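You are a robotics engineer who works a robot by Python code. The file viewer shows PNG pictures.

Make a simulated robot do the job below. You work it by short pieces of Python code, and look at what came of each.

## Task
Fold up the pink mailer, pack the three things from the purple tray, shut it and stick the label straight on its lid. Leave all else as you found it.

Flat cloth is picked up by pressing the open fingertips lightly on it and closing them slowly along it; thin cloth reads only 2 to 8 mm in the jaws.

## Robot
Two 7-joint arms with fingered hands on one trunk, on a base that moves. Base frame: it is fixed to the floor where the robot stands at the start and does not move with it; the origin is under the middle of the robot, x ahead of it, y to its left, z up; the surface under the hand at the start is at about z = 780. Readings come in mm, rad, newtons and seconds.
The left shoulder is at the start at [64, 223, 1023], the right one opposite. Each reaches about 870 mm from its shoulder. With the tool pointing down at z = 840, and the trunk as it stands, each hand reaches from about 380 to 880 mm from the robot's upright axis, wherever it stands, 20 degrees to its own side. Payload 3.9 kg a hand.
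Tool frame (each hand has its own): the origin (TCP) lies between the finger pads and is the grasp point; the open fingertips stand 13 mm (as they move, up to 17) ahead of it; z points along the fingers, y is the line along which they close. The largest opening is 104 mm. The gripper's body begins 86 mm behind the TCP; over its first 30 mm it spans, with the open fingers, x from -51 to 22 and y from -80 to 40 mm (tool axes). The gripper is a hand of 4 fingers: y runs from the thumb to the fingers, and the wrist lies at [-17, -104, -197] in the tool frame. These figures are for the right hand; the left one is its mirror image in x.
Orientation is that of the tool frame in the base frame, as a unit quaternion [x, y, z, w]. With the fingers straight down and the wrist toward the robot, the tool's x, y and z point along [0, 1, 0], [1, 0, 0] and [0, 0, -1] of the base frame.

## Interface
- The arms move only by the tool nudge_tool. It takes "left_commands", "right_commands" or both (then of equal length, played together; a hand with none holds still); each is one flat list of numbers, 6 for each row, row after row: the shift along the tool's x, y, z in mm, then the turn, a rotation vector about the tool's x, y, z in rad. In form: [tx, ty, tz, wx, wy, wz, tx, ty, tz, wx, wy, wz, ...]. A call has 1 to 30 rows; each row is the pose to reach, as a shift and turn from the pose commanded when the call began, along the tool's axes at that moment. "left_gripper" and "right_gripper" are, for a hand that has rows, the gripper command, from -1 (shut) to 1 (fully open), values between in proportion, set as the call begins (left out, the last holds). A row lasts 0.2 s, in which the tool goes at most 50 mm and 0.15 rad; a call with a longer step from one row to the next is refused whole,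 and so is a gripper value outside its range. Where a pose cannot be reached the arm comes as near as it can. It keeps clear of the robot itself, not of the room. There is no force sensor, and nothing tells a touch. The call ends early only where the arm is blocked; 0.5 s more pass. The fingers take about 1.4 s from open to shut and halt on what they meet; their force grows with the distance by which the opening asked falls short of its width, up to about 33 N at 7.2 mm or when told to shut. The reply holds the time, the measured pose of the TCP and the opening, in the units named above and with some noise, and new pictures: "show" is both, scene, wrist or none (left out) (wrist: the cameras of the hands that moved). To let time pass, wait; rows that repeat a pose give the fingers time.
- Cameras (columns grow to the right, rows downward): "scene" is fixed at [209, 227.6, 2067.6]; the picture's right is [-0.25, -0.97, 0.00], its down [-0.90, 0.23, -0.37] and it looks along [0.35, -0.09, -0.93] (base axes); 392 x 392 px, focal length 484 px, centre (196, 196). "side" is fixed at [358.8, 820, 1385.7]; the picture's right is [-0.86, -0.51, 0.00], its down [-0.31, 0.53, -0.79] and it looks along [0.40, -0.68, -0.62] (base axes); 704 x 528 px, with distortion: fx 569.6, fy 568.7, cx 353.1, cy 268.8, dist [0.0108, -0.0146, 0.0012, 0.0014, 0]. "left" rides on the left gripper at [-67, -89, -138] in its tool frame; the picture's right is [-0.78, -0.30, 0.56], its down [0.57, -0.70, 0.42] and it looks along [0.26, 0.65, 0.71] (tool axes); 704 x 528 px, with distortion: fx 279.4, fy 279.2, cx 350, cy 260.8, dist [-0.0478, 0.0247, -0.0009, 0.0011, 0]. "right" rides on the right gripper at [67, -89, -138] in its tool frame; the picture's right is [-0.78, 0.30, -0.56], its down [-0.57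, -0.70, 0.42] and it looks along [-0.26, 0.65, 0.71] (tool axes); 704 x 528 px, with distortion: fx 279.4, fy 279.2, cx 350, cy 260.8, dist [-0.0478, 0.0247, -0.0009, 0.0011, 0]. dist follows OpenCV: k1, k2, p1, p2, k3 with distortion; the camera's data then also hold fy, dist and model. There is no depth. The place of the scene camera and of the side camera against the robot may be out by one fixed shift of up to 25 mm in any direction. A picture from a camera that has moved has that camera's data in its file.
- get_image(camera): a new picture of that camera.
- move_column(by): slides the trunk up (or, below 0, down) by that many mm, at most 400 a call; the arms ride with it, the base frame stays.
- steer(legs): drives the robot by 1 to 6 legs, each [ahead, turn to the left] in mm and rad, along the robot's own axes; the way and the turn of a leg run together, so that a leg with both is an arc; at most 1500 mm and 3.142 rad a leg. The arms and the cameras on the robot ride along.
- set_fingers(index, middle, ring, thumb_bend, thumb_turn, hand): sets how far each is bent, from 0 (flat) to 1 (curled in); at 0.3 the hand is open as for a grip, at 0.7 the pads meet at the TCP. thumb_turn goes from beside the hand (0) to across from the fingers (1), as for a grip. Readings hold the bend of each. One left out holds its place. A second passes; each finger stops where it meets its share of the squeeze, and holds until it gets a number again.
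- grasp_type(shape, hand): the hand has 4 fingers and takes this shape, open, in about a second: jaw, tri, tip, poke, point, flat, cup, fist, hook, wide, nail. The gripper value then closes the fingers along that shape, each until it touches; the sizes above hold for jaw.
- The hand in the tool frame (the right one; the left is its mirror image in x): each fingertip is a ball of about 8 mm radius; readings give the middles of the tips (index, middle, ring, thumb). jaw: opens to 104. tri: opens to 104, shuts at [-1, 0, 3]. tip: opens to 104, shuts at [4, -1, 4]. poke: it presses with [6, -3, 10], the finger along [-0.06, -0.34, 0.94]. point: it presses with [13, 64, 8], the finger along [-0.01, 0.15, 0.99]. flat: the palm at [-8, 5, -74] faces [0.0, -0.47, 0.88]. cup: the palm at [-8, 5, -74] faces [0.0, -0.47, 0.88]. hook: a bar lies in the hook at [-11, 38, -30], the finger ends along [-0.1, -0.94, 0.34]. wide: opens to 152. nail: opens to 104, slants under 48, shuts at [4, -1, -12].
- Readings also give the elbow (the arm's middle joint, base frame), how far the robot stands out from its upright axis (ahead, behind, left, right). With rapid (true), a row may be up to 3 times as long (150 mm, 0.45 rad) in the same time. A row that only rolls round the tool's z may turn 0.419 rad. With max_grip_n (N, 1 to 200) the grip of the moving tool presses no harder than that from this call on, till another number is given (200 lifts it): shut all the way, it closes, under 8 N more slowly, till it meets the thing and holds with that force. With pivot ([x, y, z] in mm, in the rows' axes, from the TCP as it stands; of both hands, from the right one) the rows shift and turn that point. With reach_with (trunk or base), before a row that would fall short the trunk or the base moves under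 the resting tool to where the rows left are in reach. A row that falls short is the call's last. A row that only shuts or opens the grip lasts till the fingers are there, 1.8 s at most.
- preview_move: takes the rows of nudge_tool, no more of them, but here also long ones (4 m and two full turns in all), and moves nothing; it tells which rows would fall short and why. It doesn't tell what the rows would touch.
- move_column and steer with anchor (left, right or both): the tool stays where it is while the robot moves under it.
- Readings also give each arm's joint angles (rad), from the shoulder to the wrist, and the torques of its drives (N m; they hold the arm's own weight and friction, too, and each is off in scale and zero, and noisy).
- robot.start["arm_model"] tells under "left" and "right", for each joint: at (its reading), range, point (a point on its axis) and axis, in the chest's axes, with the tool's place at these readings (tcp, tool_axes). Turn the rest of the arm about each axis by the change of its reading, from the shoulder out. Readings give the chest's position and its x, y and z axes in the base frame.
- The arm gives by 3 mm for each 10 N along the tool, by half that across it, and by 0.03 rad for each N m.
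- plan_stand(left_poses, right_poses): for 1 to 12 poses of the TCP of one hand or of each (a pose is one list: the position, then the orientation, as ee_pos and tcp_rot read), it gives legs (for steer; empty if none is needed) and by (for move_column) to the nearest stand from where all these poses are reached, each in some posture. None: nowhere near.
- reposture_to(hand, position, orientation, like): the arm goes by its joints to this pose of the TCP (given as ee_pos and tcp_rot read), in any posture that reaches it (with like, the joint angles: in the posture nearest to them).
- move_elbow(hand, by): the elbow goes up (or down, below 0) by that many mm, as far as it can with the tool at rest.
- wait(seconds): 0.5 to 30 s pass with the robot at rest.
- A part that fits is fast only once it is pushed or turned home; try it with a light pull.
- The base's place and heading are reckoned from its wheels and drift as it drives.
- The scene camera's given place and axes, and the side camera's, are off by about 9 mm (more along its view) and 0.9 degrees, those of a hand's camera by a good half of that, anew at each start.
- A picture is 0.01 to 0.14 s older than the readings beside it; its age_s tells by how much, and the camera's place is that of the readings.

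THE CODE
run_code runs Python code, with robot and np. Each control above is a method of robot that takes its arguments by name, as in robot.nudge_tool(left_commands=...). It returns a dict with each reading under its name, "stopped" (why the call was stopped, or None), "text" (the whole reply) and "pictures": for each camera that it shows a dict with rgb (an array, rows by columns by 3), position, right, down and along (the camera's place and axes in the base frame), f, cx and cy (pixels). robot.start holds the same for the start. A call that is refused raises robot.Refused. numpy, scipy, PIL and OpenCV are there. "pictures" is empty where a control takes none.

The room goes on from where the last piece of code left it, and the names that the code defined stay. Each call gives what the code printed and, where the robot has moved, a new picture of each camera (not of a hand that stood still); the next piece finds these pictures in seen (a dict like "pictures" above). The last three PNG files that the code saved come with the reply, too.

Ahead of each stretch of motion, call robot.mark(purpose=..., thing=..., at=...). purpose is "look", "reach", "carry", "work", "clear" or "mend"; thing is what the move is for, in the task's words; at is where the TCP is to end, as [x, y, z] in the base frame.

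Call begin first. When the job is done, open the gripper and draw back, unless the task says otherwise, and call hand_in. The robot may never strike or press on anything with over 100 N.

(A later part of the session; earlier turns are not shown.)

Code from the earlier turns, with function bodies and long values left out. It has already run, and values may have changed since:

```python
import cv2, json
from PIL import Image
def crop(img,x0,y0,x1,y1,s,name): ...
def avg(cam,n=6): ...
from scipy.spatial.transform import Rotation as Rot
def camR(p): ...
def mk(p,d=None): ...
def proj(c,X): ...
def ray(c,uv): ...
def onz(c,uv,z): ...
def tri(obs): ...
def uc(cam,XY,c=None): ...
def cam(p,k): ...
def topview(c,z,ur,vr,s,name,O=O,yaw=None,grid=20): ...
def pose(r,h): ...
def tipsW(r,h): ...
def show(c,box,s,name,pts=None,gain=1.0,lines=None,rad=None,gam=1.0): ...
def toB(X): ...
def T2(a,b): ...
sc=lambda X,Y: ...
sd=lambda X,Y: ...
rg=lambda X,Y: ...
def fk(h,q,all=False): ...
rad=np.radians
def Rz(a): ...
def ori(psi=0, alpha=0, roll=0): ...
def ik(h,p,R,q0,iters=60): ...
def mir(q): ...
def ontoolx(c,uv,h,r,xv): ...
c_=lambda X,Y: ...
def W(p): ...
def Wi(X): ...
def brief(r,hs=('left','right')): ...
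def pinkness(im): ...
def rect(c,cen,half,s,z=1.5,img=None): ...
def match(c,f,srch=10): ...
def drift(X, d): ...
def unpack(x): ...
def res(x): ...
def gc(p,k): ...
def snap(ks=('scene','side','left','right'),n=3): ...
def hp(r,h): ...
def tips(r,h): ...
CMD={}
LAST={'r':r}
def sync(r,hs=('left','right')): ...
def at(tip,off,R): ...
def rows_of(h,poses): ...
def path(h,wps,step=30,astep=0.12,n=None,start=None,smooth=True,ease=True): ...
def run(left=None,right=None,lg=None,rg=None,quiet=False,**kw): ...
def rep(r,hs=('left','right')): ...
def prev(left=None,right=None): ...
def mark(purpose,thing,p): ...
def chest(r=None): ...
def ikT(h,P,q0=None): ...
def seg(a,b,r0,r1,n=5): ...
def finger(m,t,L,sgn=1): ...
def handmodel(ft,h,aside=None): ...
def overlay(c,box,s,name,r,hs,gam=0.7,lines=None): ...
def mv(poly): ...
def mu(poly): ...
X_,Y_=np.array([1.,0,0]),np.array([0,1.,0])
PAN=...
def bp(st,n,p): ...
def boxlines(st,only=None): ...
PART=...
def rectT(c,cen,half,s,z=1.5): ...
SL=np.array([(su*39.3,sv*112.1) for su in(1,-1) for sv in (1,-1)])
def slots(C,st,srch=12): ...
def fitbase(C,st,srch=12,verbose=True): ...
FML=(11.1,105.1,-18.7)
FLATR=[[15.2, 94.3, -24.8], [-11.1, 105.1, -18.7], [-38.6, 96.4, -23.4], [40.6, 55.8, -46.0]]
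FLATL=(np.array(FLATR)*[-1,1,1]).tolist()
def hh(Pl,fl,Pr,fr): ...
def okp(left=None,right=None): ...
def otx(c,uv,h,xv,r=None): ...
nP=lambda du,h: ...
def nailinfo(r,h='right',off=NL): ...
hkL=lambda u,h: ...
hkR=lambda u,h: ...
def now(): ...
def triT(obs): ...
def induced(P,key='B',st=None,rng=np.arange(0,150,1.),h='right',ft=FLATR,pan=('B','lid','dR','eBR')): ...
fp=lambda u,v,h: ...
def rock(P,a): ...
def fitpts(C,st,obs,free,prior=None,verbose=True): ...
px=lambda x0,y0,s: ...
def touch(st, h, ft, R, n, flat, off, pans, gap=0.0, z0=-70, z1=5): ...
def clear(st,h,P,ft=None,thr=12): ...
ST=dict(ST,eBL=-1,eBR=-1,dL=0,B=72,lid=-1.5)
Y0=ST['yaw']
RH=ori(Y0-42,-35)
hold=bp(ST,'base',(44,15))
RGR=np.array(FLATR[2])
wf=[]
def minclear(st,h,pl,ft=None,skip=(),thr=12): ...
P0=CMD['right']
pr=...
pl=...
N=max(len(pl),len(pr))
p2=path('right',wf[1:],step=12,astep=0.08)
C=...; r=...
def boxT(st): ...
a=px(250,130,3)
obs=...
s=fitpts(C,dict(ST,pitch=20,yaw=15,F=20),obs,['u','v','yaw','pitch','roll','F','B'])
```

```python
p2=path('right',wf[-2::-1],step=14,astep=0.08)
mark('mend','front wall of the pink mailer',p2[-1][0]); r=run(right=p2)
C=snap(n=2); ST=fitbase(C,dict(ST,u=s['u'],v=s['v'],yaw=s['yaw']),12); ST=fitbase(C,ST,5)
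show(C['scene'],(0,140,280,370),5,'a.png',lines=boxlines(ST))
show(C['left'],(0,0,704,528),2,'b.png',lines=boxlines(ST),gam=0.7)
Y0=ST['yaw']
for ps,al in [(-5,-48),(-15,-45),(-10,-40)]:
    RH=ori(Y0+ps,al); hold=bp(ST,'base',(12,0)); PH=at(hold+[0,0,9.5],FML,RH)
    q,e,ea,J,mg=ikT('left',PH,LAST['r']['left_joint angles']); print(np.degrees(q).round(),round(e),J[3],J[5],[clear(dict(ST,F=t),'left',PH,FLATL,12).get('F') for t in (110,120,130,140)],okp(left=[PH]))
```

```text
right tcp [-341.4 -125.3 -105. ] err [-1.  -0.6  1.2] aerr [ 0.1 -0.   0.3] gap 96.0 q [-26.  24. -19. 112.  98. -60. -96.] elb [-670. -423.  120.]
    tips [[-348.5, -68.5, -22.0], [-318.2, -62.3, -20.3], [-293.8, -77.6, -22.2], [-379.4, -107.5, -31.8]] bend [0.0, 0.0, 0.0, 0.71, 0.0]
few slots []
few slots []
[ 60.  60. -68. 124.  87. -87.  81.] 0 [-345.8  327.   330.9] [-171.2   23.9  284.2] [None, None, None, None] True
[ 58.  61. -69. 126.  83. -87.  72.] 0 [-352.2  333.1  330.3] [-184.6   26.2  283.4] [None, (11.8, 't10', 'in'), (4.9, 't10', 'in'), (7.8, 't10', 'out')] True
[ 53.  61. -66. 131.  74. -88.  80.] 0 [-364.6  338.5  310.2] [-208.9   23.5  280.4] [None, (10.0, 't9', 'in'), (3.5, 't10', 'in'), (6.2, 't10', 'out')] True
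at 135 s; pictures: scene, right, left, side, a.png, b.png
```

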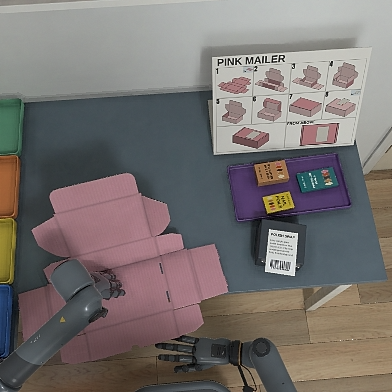

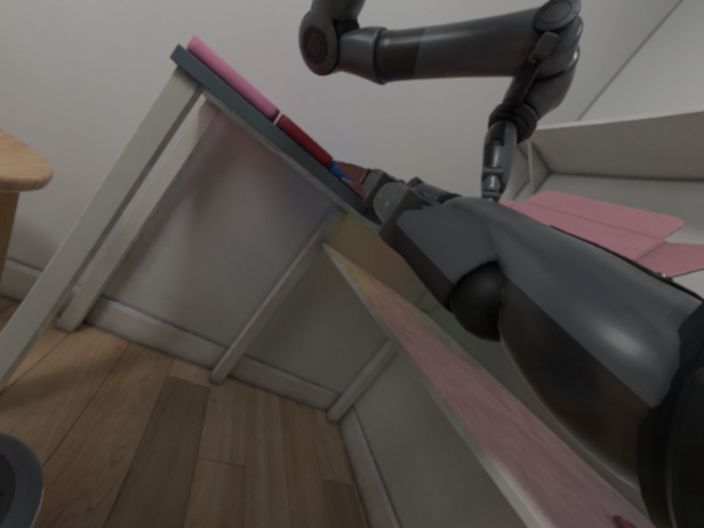

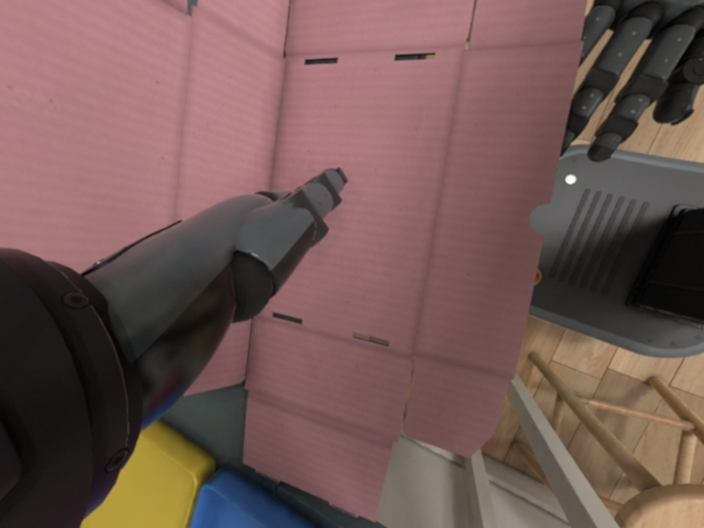

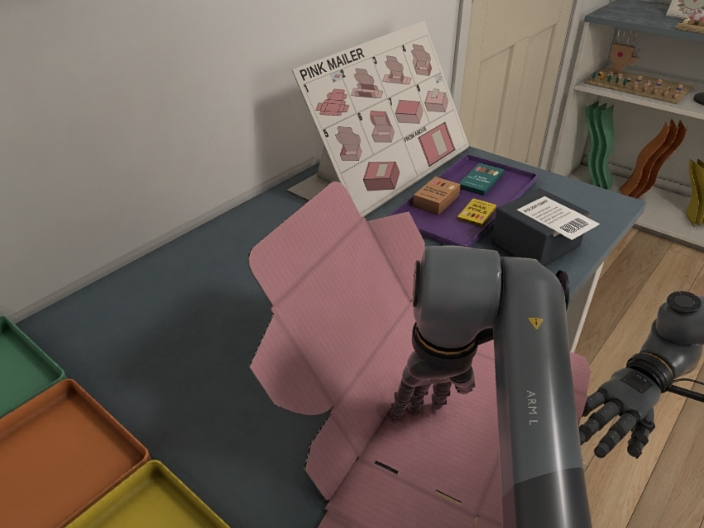

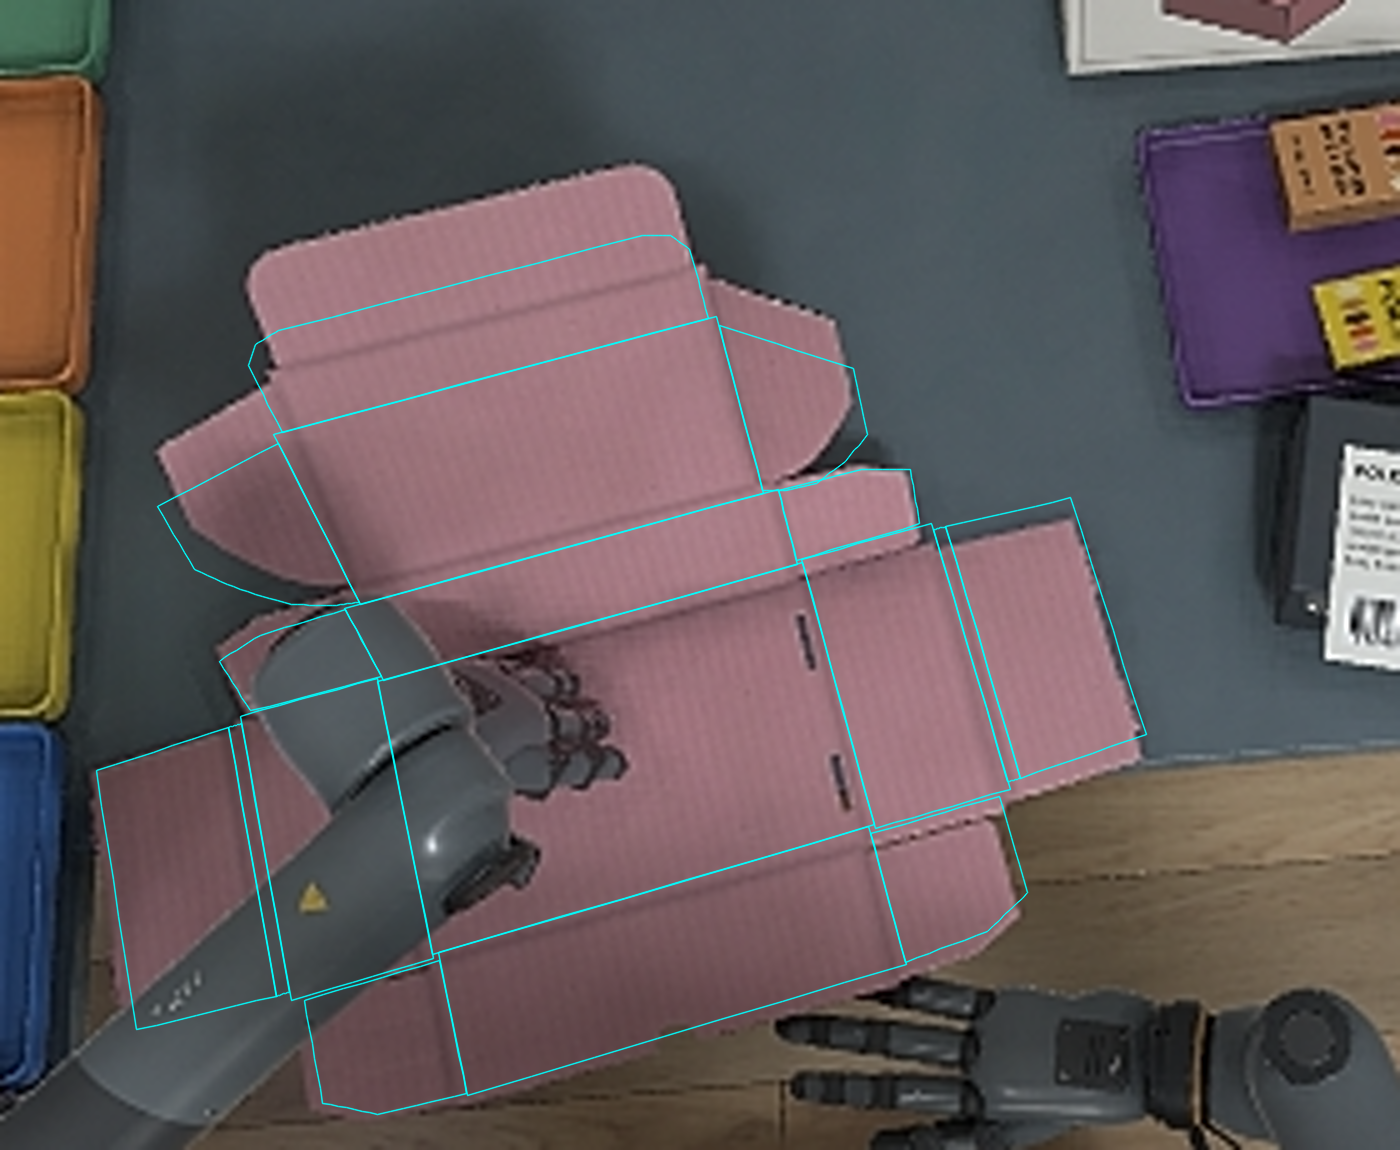

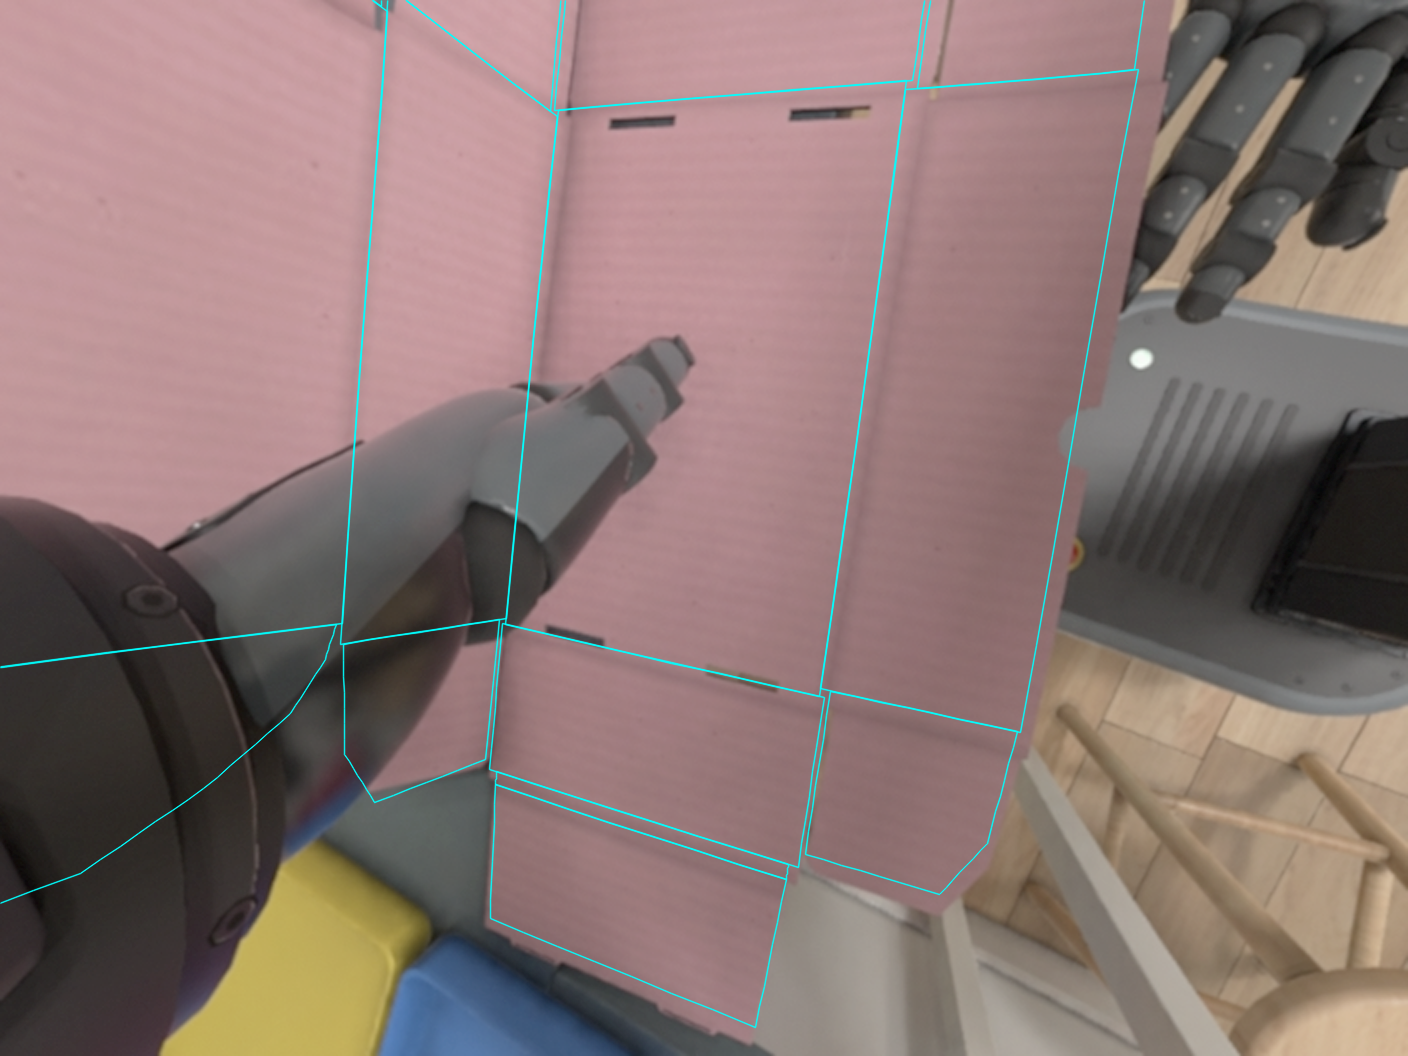

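```python
def slots(C,st,srch=12):
    out=[]; t=np.ones((81,25),np.float32); t[10:71,8:17]=0.2; t=cv2.GaussianBlur(t,(0,0),1.5)
    R,tt=boxT(st)['base']
    for k,c in C.items():
        for s_ in SL:
            U,V=np.meshgrid(s_[0]+np.arange(-20-srch,20+srch+.01,.5),s_[1]+np.arange(-6-srch,6+srch+.01,.5),indexing='ij')
            X=tt+np.c_[U.ravel(),V.ravel(),np.full(U.size,1.5)]@R.T
            if ((X-c['t'])@c['R'][:,2]).min()<30: continue
            p=(proj(c,X)-0.5).astype(np.float32).reshape(*U.shape,2)
            im=cv2.remap(c['rgb'][...,0].astype(np.float32),p[...,0],p[...,1],cv2.INTER_CUBIC,borderMode=cv2.BORDER_REPLICATE)
            m=cv2.matchTemplate(im,t,cv2.TM_CCOEFF_NORMED); i,j=np.unravel_index(m.argmax(),m.shape)
            if m.max()>0.75 and 0<i<m.shape[0]-1 and 0<j<m.shape[1]-1: out.append((k,s_,(tt+R@np.r_[s_+np.array([i,j])/2-srch,0])[:2],m.max()))
    return out
ST=fitbase(C,dict(ST,u=-182,v=19,yaw=10),10); ST=fitbase(C,ST,5)
b=px(0,140,5)
ST=fitpts(C,dict(ST,B=58),[('scene','dL',(263,171.5),b(157,453)),('scene','dR',(263,-171.5),b(835,320)),('scene','lid',(292,-107),b(706,264)),('scene','eBR',(130,-185.5),b(908,473)),('scene','eBL',(130,185.5),b(218,650)),('side','dL',(263,171.5),(251,366)),('side','dR',(263,-171.5),(409,212)),('side','eBL',(130,185.5),(305,468)),('left','F',(-147,11),(543,236)),('left','F',(-147,-11),(551,203)),('left','eFL',(-130,185.5),(470,456))],['B','lid','dR','F'])
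```

```text
base [-181.    19.8   10.5] [('scene', [0.5, 0.1]), ('scene', [0.6, -0.1]), ('side', [1.0, 0.7]), ('left', [-0.4, -0.1]), ('left', [-0.5, -0.1]), ('left', [-0.2, -0.7]), ('left', [-1.0, 0.2])]
base [-180.9   19.8   10.5] [('scene', [0.6, 0.0]), ('scene', [0.6, 0.0]), ('side', [1.0, 0.6]), ('left', [-0.4, -0.1]), ('left', [-0.4, -0.2]), ('left', [-0.3, -0.6]), ('left', [-1.0, 0.3])]
{'B': 60.5, 'lid': -2.6, 'dR': 26.7, 'F': 0.6} res [0.1 0.6 1.2 0.3 0.6 2.  0.7 1.4 0.4 1.8 1.1]
at 135 s; pictures: none, as the robot has not moved
```

```python
Y0=ST['yaw']; ST['F']=0
RH=ori(Y0-6,-47); hold=bp(ST,'base',(10,-5)); PH=at(hold+[0,0,9.5],FML,RH)
old=tips(LAST['r'],'left')[1]
pl=path('left',[at([old[0]-3,old[1]-1,24],FML,CMD['left'][1]),at(hold+[0,0,26],FML,RH),at(hold+[0,0,13],FML,RH)],step=12,astep=0.1)+[at(hold+[0,0,h],FML,RH) for h in (9,5,1.5,-0.5)]
wf=[]
for t,ps,al,rr_ in [(-10,72,42,60),(0,72,42,60),(20,72,42,60),(45,72,40,60),(62,72,36,60),(80,72,30,60),(100,72,24,60),(120,72,20,60),(133,72,18,60),(140,72,18,60)]:
    s=dict(ST,F=t); wf.append(touch(s,'right',FLATR,ori(ps+Y0,al),'F',(-74-rr_,-80),RGR,('F','eFR')))
print([hh(PH,FLATL,P,FLATR)[0] for P in wf],minclear(ST,'left',pl[2:-4],FLATL))
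pr=path('right',[wf[0]],n=6); p2=path('right',wf[1:4],step=10,start=wf[0])
if okp(left=pl,right=pr):
    mark('mend','floor of the pink mailer',PH[0]); r=run(left=pl,right=pr)
    mark('work','front wall of the pink mailer',wf[-1][0]); r=run(right=p2)
    C=snap(n=2); s=fitbase(C,ST,6)
    show(C['left'],(0,0,704,528),2,'b.png',lines=boxlines(dict(s,F=45)),gam=0.7)
```

```text
[134, 131, 122, 104, 89, 72, 52, 35, 26, 24] {'base': (3.5, 'm11', 11), 'table': (6.5, 'm11', 11)}
left tcp [-254.8   -0.4   70.1] err [-0.4  0.6  6.5] aerr [ 0.7 -2.6  0.3] gap 0.0 q [ 45.  54. -56. 127.  75. -97.  80.] elb [-370.  324.  271.]
    tips [[-173.2, -9.3, 19.4], [-168.8, 18.1, 10.4], [-176.5, 45.2, 18.5], [-179.0, -34.2, 64.3]] bend [0.01, 0.02, 0.01, 0.33, 0.0]
right tcp [-341.9 -134.2 -103. ] err [-0.8 -1.  -0.9] aerr [-0.  -0.2 -0.1] gap 96.0 q [-24.  25. -18. 110.  99. -63. -96.] elb [-659. -428.  124.]
    tips [[-352.3, -77.7, -20.2], [-322.4, -69.9, -18.4], [-296.0, -83.2, -20.3], [-381.0, -118.2, -30.0]] bend [0.0, 0.0, 0.0, 0.71, 0.0]
right tcp [-333.9 -135.2  -45.6] err [-0.5 -0.7 -1.4] aerr [0.1 0.3 0.1] gap 96.0 q [-25.  29. -17. 122.  95. -61. -84.] elb [-666. -446.  132.]
    tips [[-343.4, -76.0, 35.5], [-313.5, -68.1, 36.6], [-287.8, -82.0, 30.4], [-372.1, -117.0, 27.3]] bend [0.0, 0.0, 0.01, 0.71, 0.0]
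few slots [('side', array([ 39.3, 112.1]), array([-156.7,  135.2]), np.float32(0.9101872))]
at 142 s; pictures: scene, right, left, side, b.png
```

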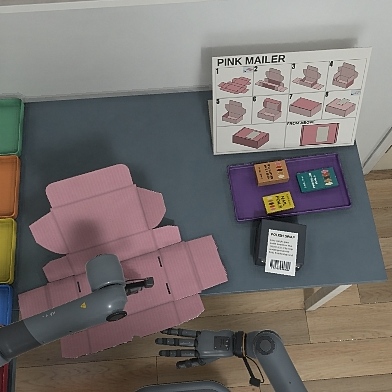

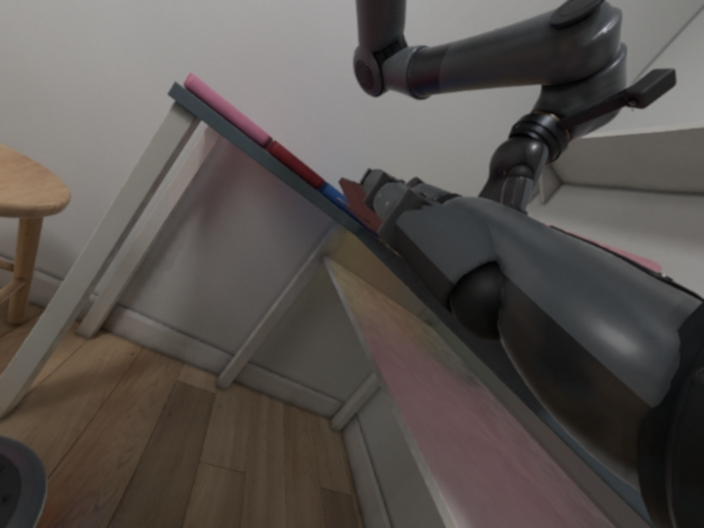

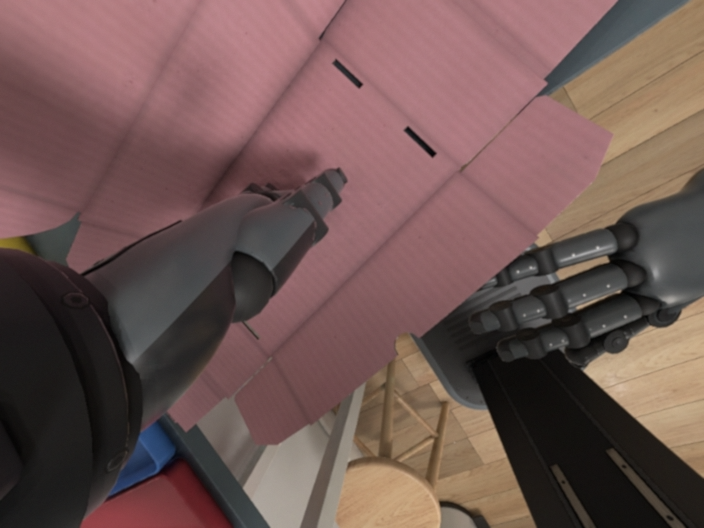

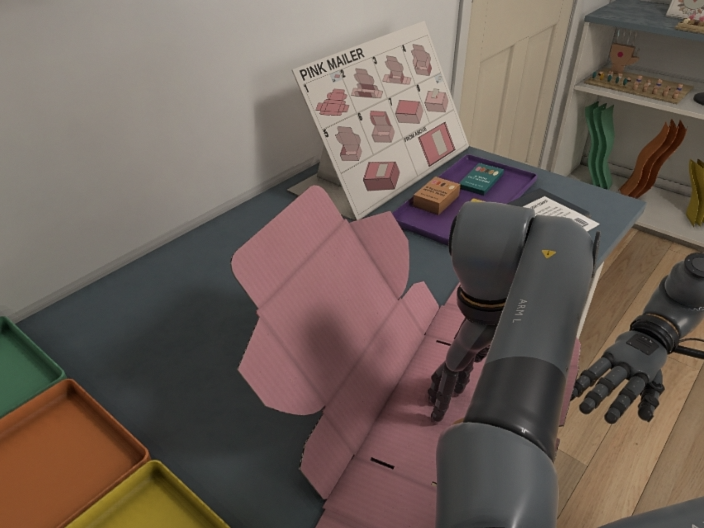

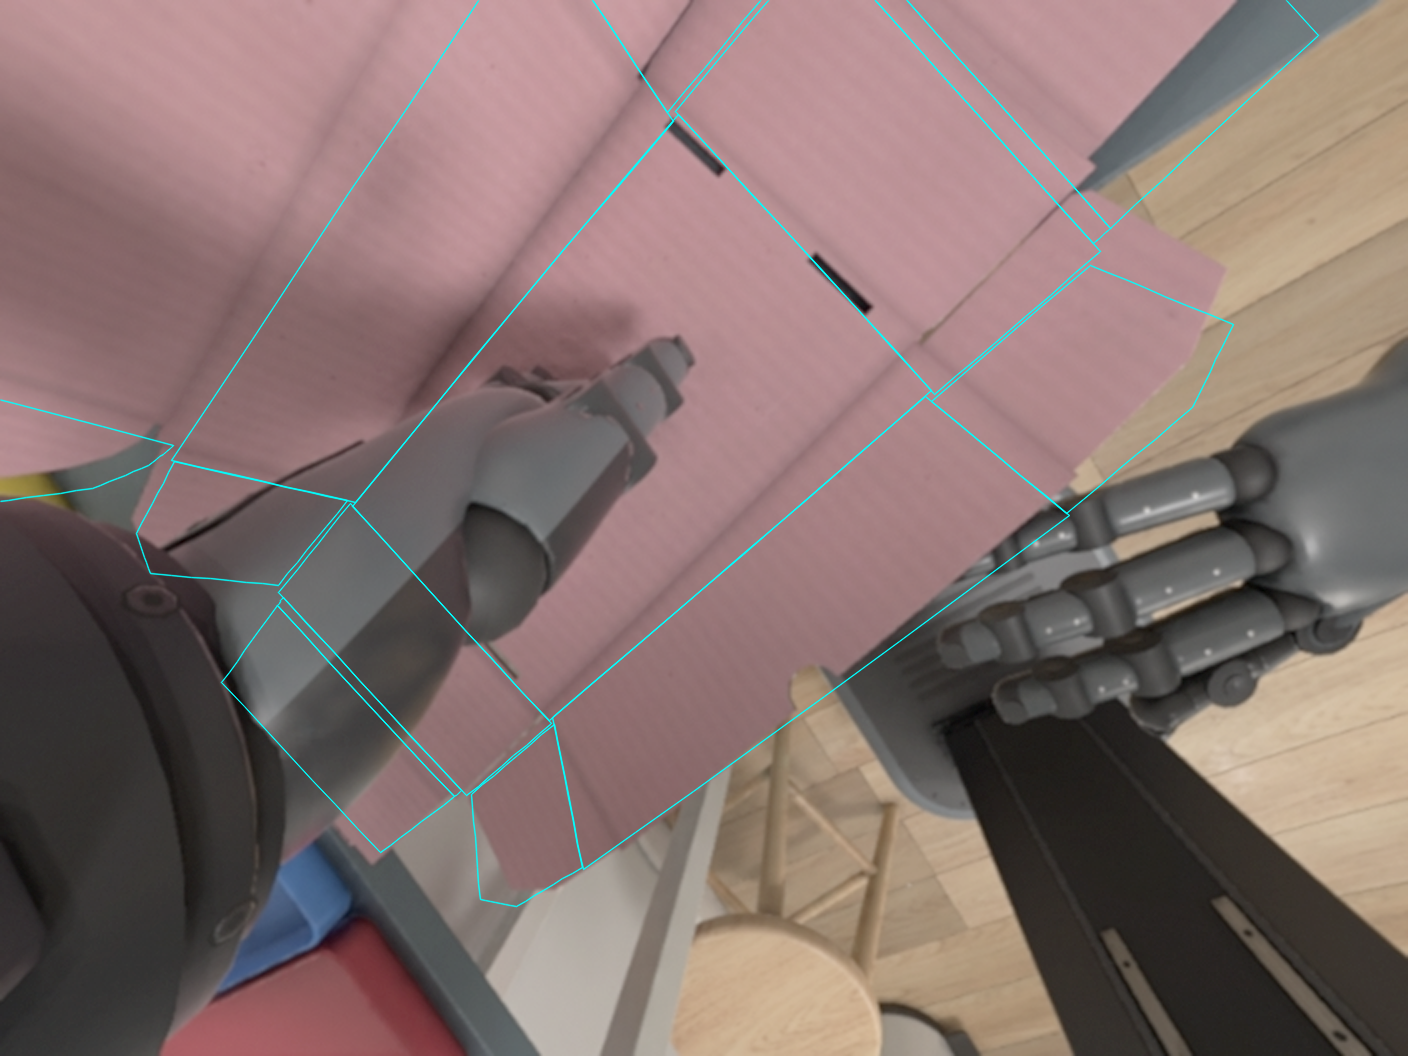

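```python
C=snap(['scene','side','left','right'],3)
print(C.keys())
print(ST)
```

```text
dict_keys(['scene', 'side', 'left', 'right'])
{'u': np.float64(-180.9402992538776), 'v': np.float64(19.784606918093708), 'yaw': np.float64(10.475926952781066), 'B': np.float64(60.525101562179024), 'lid': np.float64(-2.6232428147597355), 'dR': np.float64(26.656960976444104), 'dL': 0, 'tilt': 0, 'eBL': -1, 'eBR': -1, 'F': 0}
at 142 s; pictures: none, as the robot has not moved
```

```python
im=show(C['side'],(0,0,704,528),2,'s.png',lines=boxlines(ST))
a=show(C['left'],(0,0,704,528),1,None,lines=boxlines(ST)); b=show(C['right'],(0,0,704,528),1,None,lines=boxlines(ST))
Image.fromarray(np.hstack([a,b])).save('w.png')
show(C['scene'],(0,0,392,392),3,'c.png',lines=boxlines(ST))
rep(LAST['r'])
print(LAST['r']['text'][:3000])
```

```text
left tcp [-253.4   -0.6   70.1] err [1.  0.5 6.5] aerr [ 0.5 -2.6  0.2] gap 0.0 q [ 45.  54. -56. 127.  74. -97.  80.] elb [-370.  324.  271.]
    tips [[-171.8, -9.8, 19.4], [-152.9, 18.4, 13.9], [-173.8, 45.0, 18.1], [-177.6, -34.5, 64.4]] bend [0.01, 0.0, 0.0, 0.33, 0.0]
right tcp [-333.9 -135.2  -45.6] err [-0.5 -0.7 -1.4] aerr [0.1 0.3 0.1] gap 96.0 q [-25.  29. -17. 122.  95. -61. -84.] elb [-666. -446.  132.]
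    tips [[-343.4, -76.0, 35.5], [-313.5, -68.1, 36.6], [-287.8, -82.0, 30.4], [-372.1, -117.0, 27.3]] bend [0.0, 0.0, 0.01, 0.71, 0.0]
time_s: 142.3
left_ee_pos: [415.4, 326.4, 849.7]
left_tcp_rot: [0.681, 0.628, -0.254, -0.279]
left_finger_gap: 0.0
left_shape: flat
left_bend: [0.01, 0.0, 0.0, 0.33, 0.0]
left_fingertips: [[-16.1, 93.0, -20.1], [10.4, 112.1, -30.8], [38.7, 95.9, -20.7], [-40.1, 55.9, -46.9]]
left_joint angles: [0.78, 0.949, -0.972, 2.217, 1.3, -1.691, 1.391]
left_joint torques: [8.12, 6.55, 4.46, 1.04, 0.1, -0.16, 0.0]
left_elbow: [353.9, 665.4, 1050.5]
right_ee_pos: [313.8, 206.8, 734.0]
right_tcp_rot: [0.139, 0.929, 0.339, 0.048]
right_finger_gap: 96.0
right_shape: flat
right_bend: [0.0, 0.0, 0.01, 0.71, 0.0]
right_fingertips: [[17.5, 96.1, -25.0], [-11.1, 105.9, -18.4], [-38.5, 94.1, -20.5], [40.6, 56.9, -47.2]]
right_joint angles: [-0.438, 0.506, -0.302, 2.138, 1.655, -1.068, -1.463]
right_joint torques: [3.97, 1.03, 3.71, 7.23, 1.67, 0.2, -0.19]
right_elbow: [-65.2, -44.8, 911.4]
right joints allow a turn about the tool's z of: [1.222, -4.712]
trunk travel left (down, up): [-604.0, 336.0]
robot x, y, heading: [24.4, 298.5, -0.156]
stands out: [495.0, 236.0, 487.0, 423.0]
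chest position: [22.7, 296.3, 1152.2]
chest axes: [[0.9876, -0.157, 0.0019], [0.157, 0.9876, 0.0005], [-0.002, -0.0002, 1.0]]
at 142 s; pictures: s.png, w.png, c.png
```

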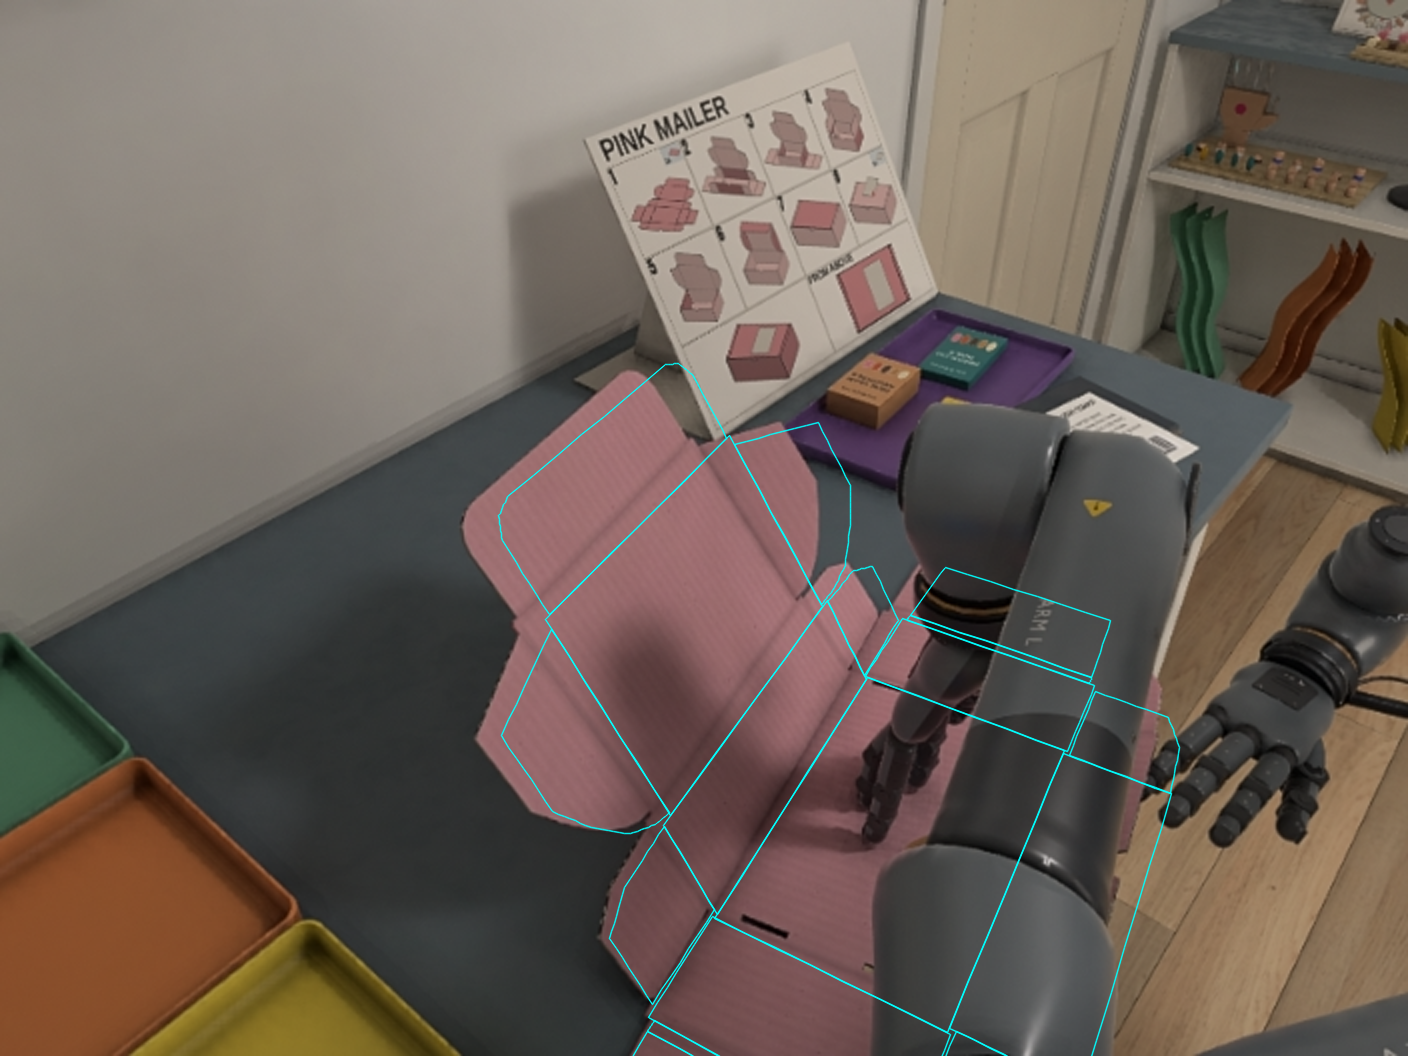

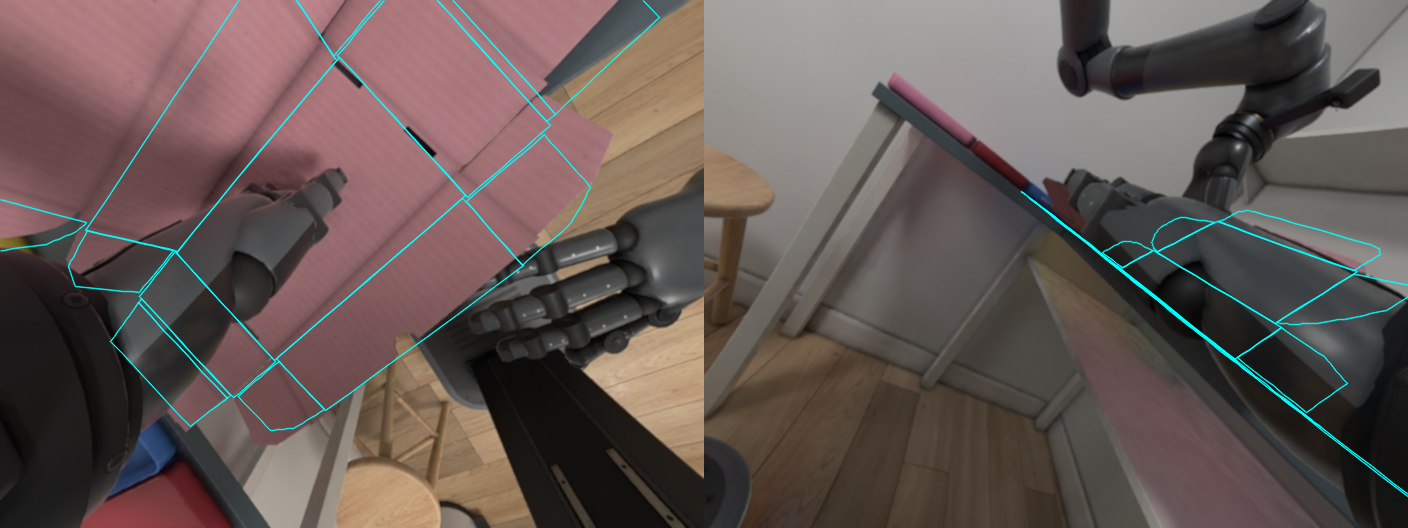

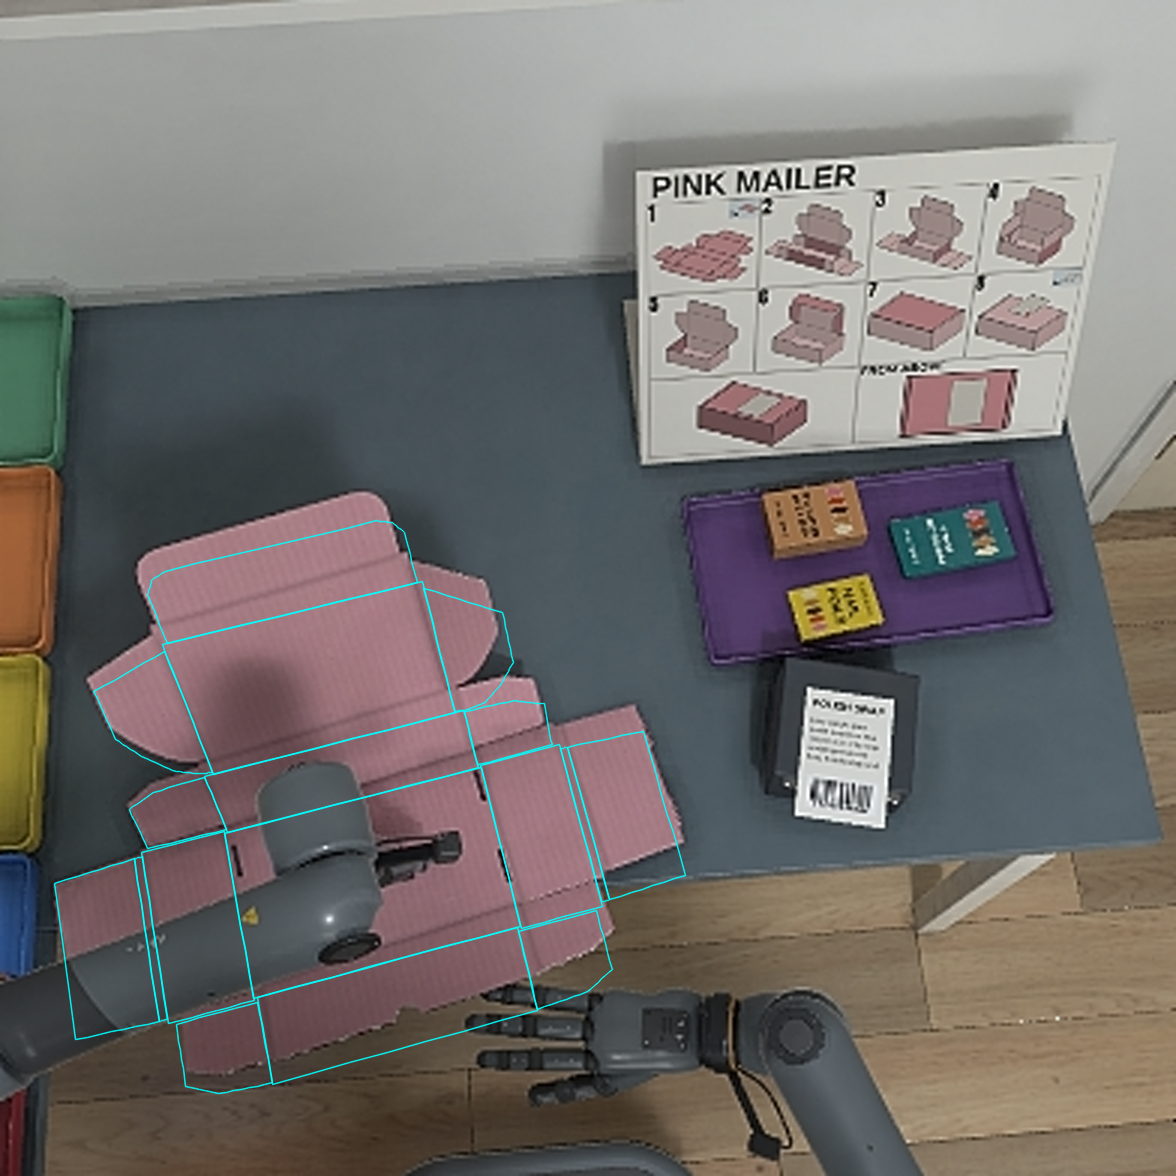

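```python
show(C['left'],(200,0,704,480),2,'l.png',gain=1.3)
show(C['side'],(200,150,704,528),2,'s.png',gain=1.2)
for n,v in PAN.items(): print(n,v[0],v[1],v[2],np.array(v[3]).tolist())
print(PART)
```

```text
base None None None [[-74, -118], [74, -118], [74, 118], [-74, 118]]
F base (-74, 0) [0. 1. 0.] [[-74, -115], [-74, 115], [-147, 115], [-147, -115]]
B base (74, 0) [-0. -1. -0.] [[74, -115], [74, 115], [147, 115], [147, -115]]
eFL F (0, 115) [1. 0. 0.] [[-78.0, 115.0], [-146.0, 115.0], [-143.0, 160.0], [-130.0, 185.5], [-78.0, 185.5]]
eFR F (0, -115) [-1. -0. -0.] [[-78.0, -115.0], [-146.0, -115.0], [-143.0, -160.0], [-130.0, -185.5], [-78.0, -185.5]]
eBL B (0, 115) [1. 0. 0.] [[78.0, 115.0], [146.0, 115.0], [143.0, 160.0], [130.0, 185.5], [78.0, 185.5]]
eBR B (0, -115) [-1. -0. -0.] [[78.0, -115.0], [146.0, -115.0], [143.0, -160.0], [130.0, -185.5], [78.0, -185.5]]
oL base (0, 118) [1. 0. 0.] [[-76, 118], [76, 118], [76, 192], [-76, 192]]
tL oL (0, 192) [1. 0. 0.] [[-72, 192], [72, 192], [72, 199], [-72, 199]]
iL tL (0, 199) [1. 0. 0.] [[-72.0, 199.0], [72.0, 199.0], [68.5, 270.0], [-68.5, 270.0]]
oR base (0, -118) [-1. -0. -0.] [[-76, -118], [76, -118], [76, -192], [-76, -192]]
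tR oR (0, -192) [-1. -0. -0.] [[-72, -192], [72, -192], [72, -199], [-72, -199]]
iR tR (0, -199) [-1. -0. -0.] [[-72.0, -199.0], [72.0, -199.0], [68.5, -270.0], [-68.5, -270.0]]
lid B (147, 0) [-0. -1. -0.] [[147, -107], [147, 107], [292, 107], [292, -107]]
tuck lid (292, 0) [-0. -1. -0.] [[292, -103], [292, 103], [342, 103], [354, 96], [359, 84], [359, -84], [354, -96], [342, -103]]
dL lid (0, 107) [1. 0. 0.] [[149.0, 107.0], [152.0, 120.0], [162.0, 138.0], [185.0, 157.0], [210.0, 171.5], [263.0, 171.5], [285.0, 107.0]]
dR lid (0, -107) [-1. -0. -0.] [[149.0, -107.0], [152.0, -120.0], [162.0, -138.0], [185.0, -157.0], [210.0, -171.5], [263.0, -171.5], [285.0, -107.0]]
['i0', 'i1', 'i2', 'i3', 'i4', 'i5', 'i6', 'i7', 'i8', 'i9', 'i10', 'i11', 'm0', 'm1', 'm2', 'm3', 'm4', 'm5', 'm6', 'm7', 'm8', 'm9', 'm10', 'm11', 'r0', 'r1', 'r2', 'r3', 'r4', 'r5', 'r6', 'r7', 'r8', 'r9', 'r10', 'r11', 't0', 't1', 't2', 't3', 't4', 't5', 't6', 't7', 't8', 't9', 't10', 'palm', 'palm', 'palm', 'palm', 'palm', 'palm', 'palm', 'palm', 'palm', 'palm', 'palm', 'palm', 'palm', 'palm', 'palm', 'flange', 'flange', 'wrist', 'wrist', 'cam', 'cam', 'cam', 'cam', 'cam', 'cam']
at 142 s; pictures: l.png, s.png
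```

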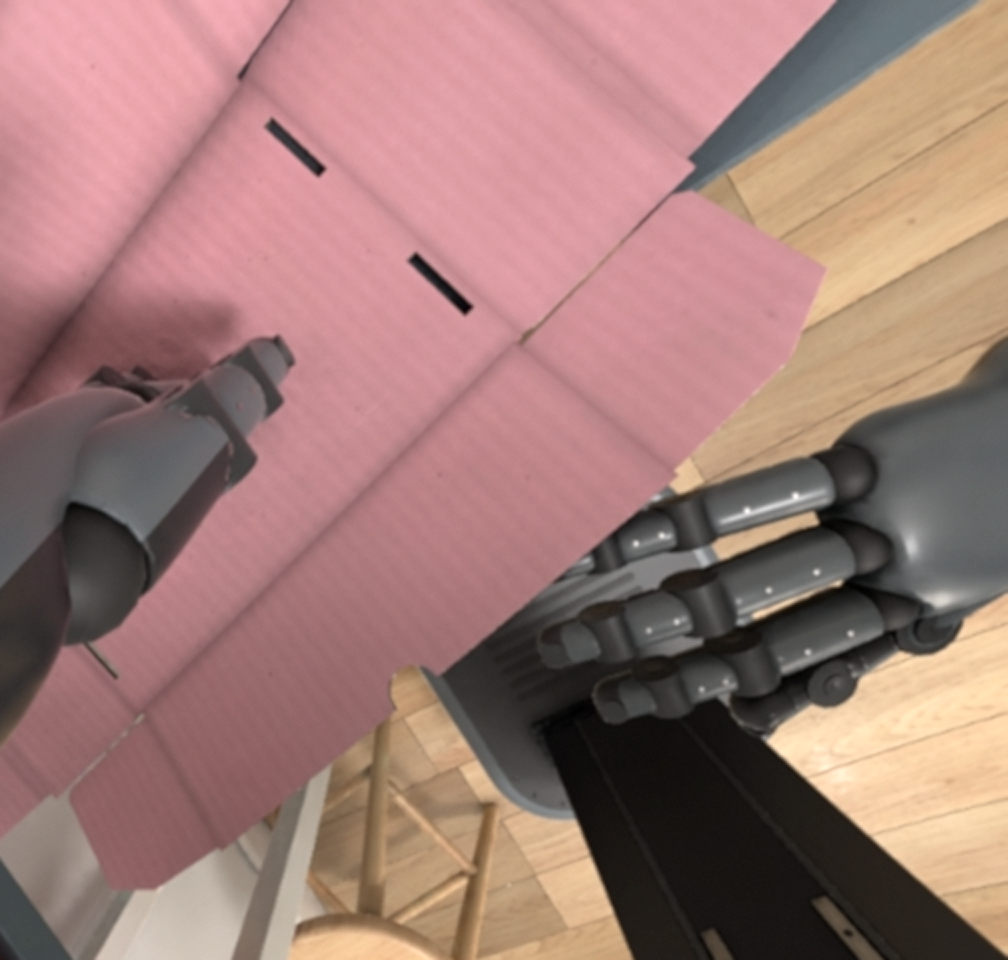

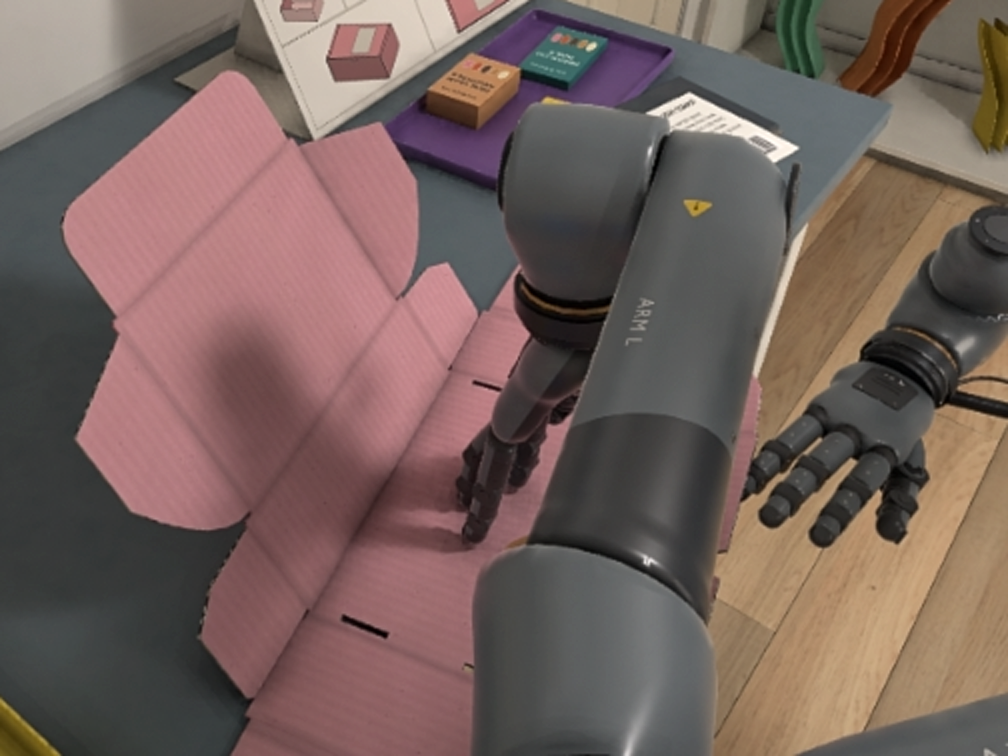

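```python
pl=px(200,0,2); ps=px(200,150,2)
obs=[('left','base',(39.3,-112.1),pl(295,147)),('left','base',(-39.3,-112.1),pl(440,283)),('left','base',(-74,-116.5),pl(523,340)),('left','base',(-74,116.5),pl(141,717)),
('left','eFR',(-130,-185.5),pl(825,268)),('left','F',(-147,-115),pl(678,474)),('left','F',(-147,115),pl(222,848)),('left','eFL',(-130,185.5),pl(110,888)),
('side','base',(39.3,112.1),ps(365,627)),('side','lid',(292,105),ps(118,322)),('side','lid',(292,-105),ps(292,142)),('side','dL',(263,171.5),ps(78,438)),('side','eBR',(130,-185.5),ps(445,263)),('side','eBL',(130,185.5),ps(200,637)),('side','eBL',(78,185.5),ps(248,697))]
S2=fitpts(C,ST,obs,['u','v','yaw','pitch','F','B','lid','roll'])
a=show(C['left'],(0,0,704,528),1,None,lines=boxlines(S2)); b=show(C['side'],(0,0,704,528),1,None,lines=boxlines(S2))
Image.fromarray(np.hstack([a,b])).save('w.png')
print(clear(S2,'left',hp(LAST['r'],'left')),clear(S2,'right',hp(LAST['r'],'right')))
print(robot.start['text'][:200])
```

```text
{'u': -167.0, 'v': 17.7, 'yaw': 13.5, 'pitch': 4.1, 'F': 20.2, 'B': 62.3, 'lid': -3.6, 'roll': 0.2} res [1.2 0.6 3.6 3.7 1.4 1.2 0.7 1.6 2.3 0.7 2.6 0.7 2.4 0.7 1.6]
{'base': (-0.0, 'm11', 'in'), 'table': (7.4, 'm11')} {'F': (-0.0, 'r11', 'out')}
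time_s: 0.0
left_ee_pos: [375.4, 476.7, 913.5]
left_tcp_rot: [0.707, 0.707, 0.0, 0.0]
left_finger_gap: 103.6
left_shape: jaw
left_bend: [0.3, 0.3, 0.3, 0.3, 0.98]
left_fingertips: [[-11.6, 58.7, 3.1],
at 142 s; pictures: w.png
```

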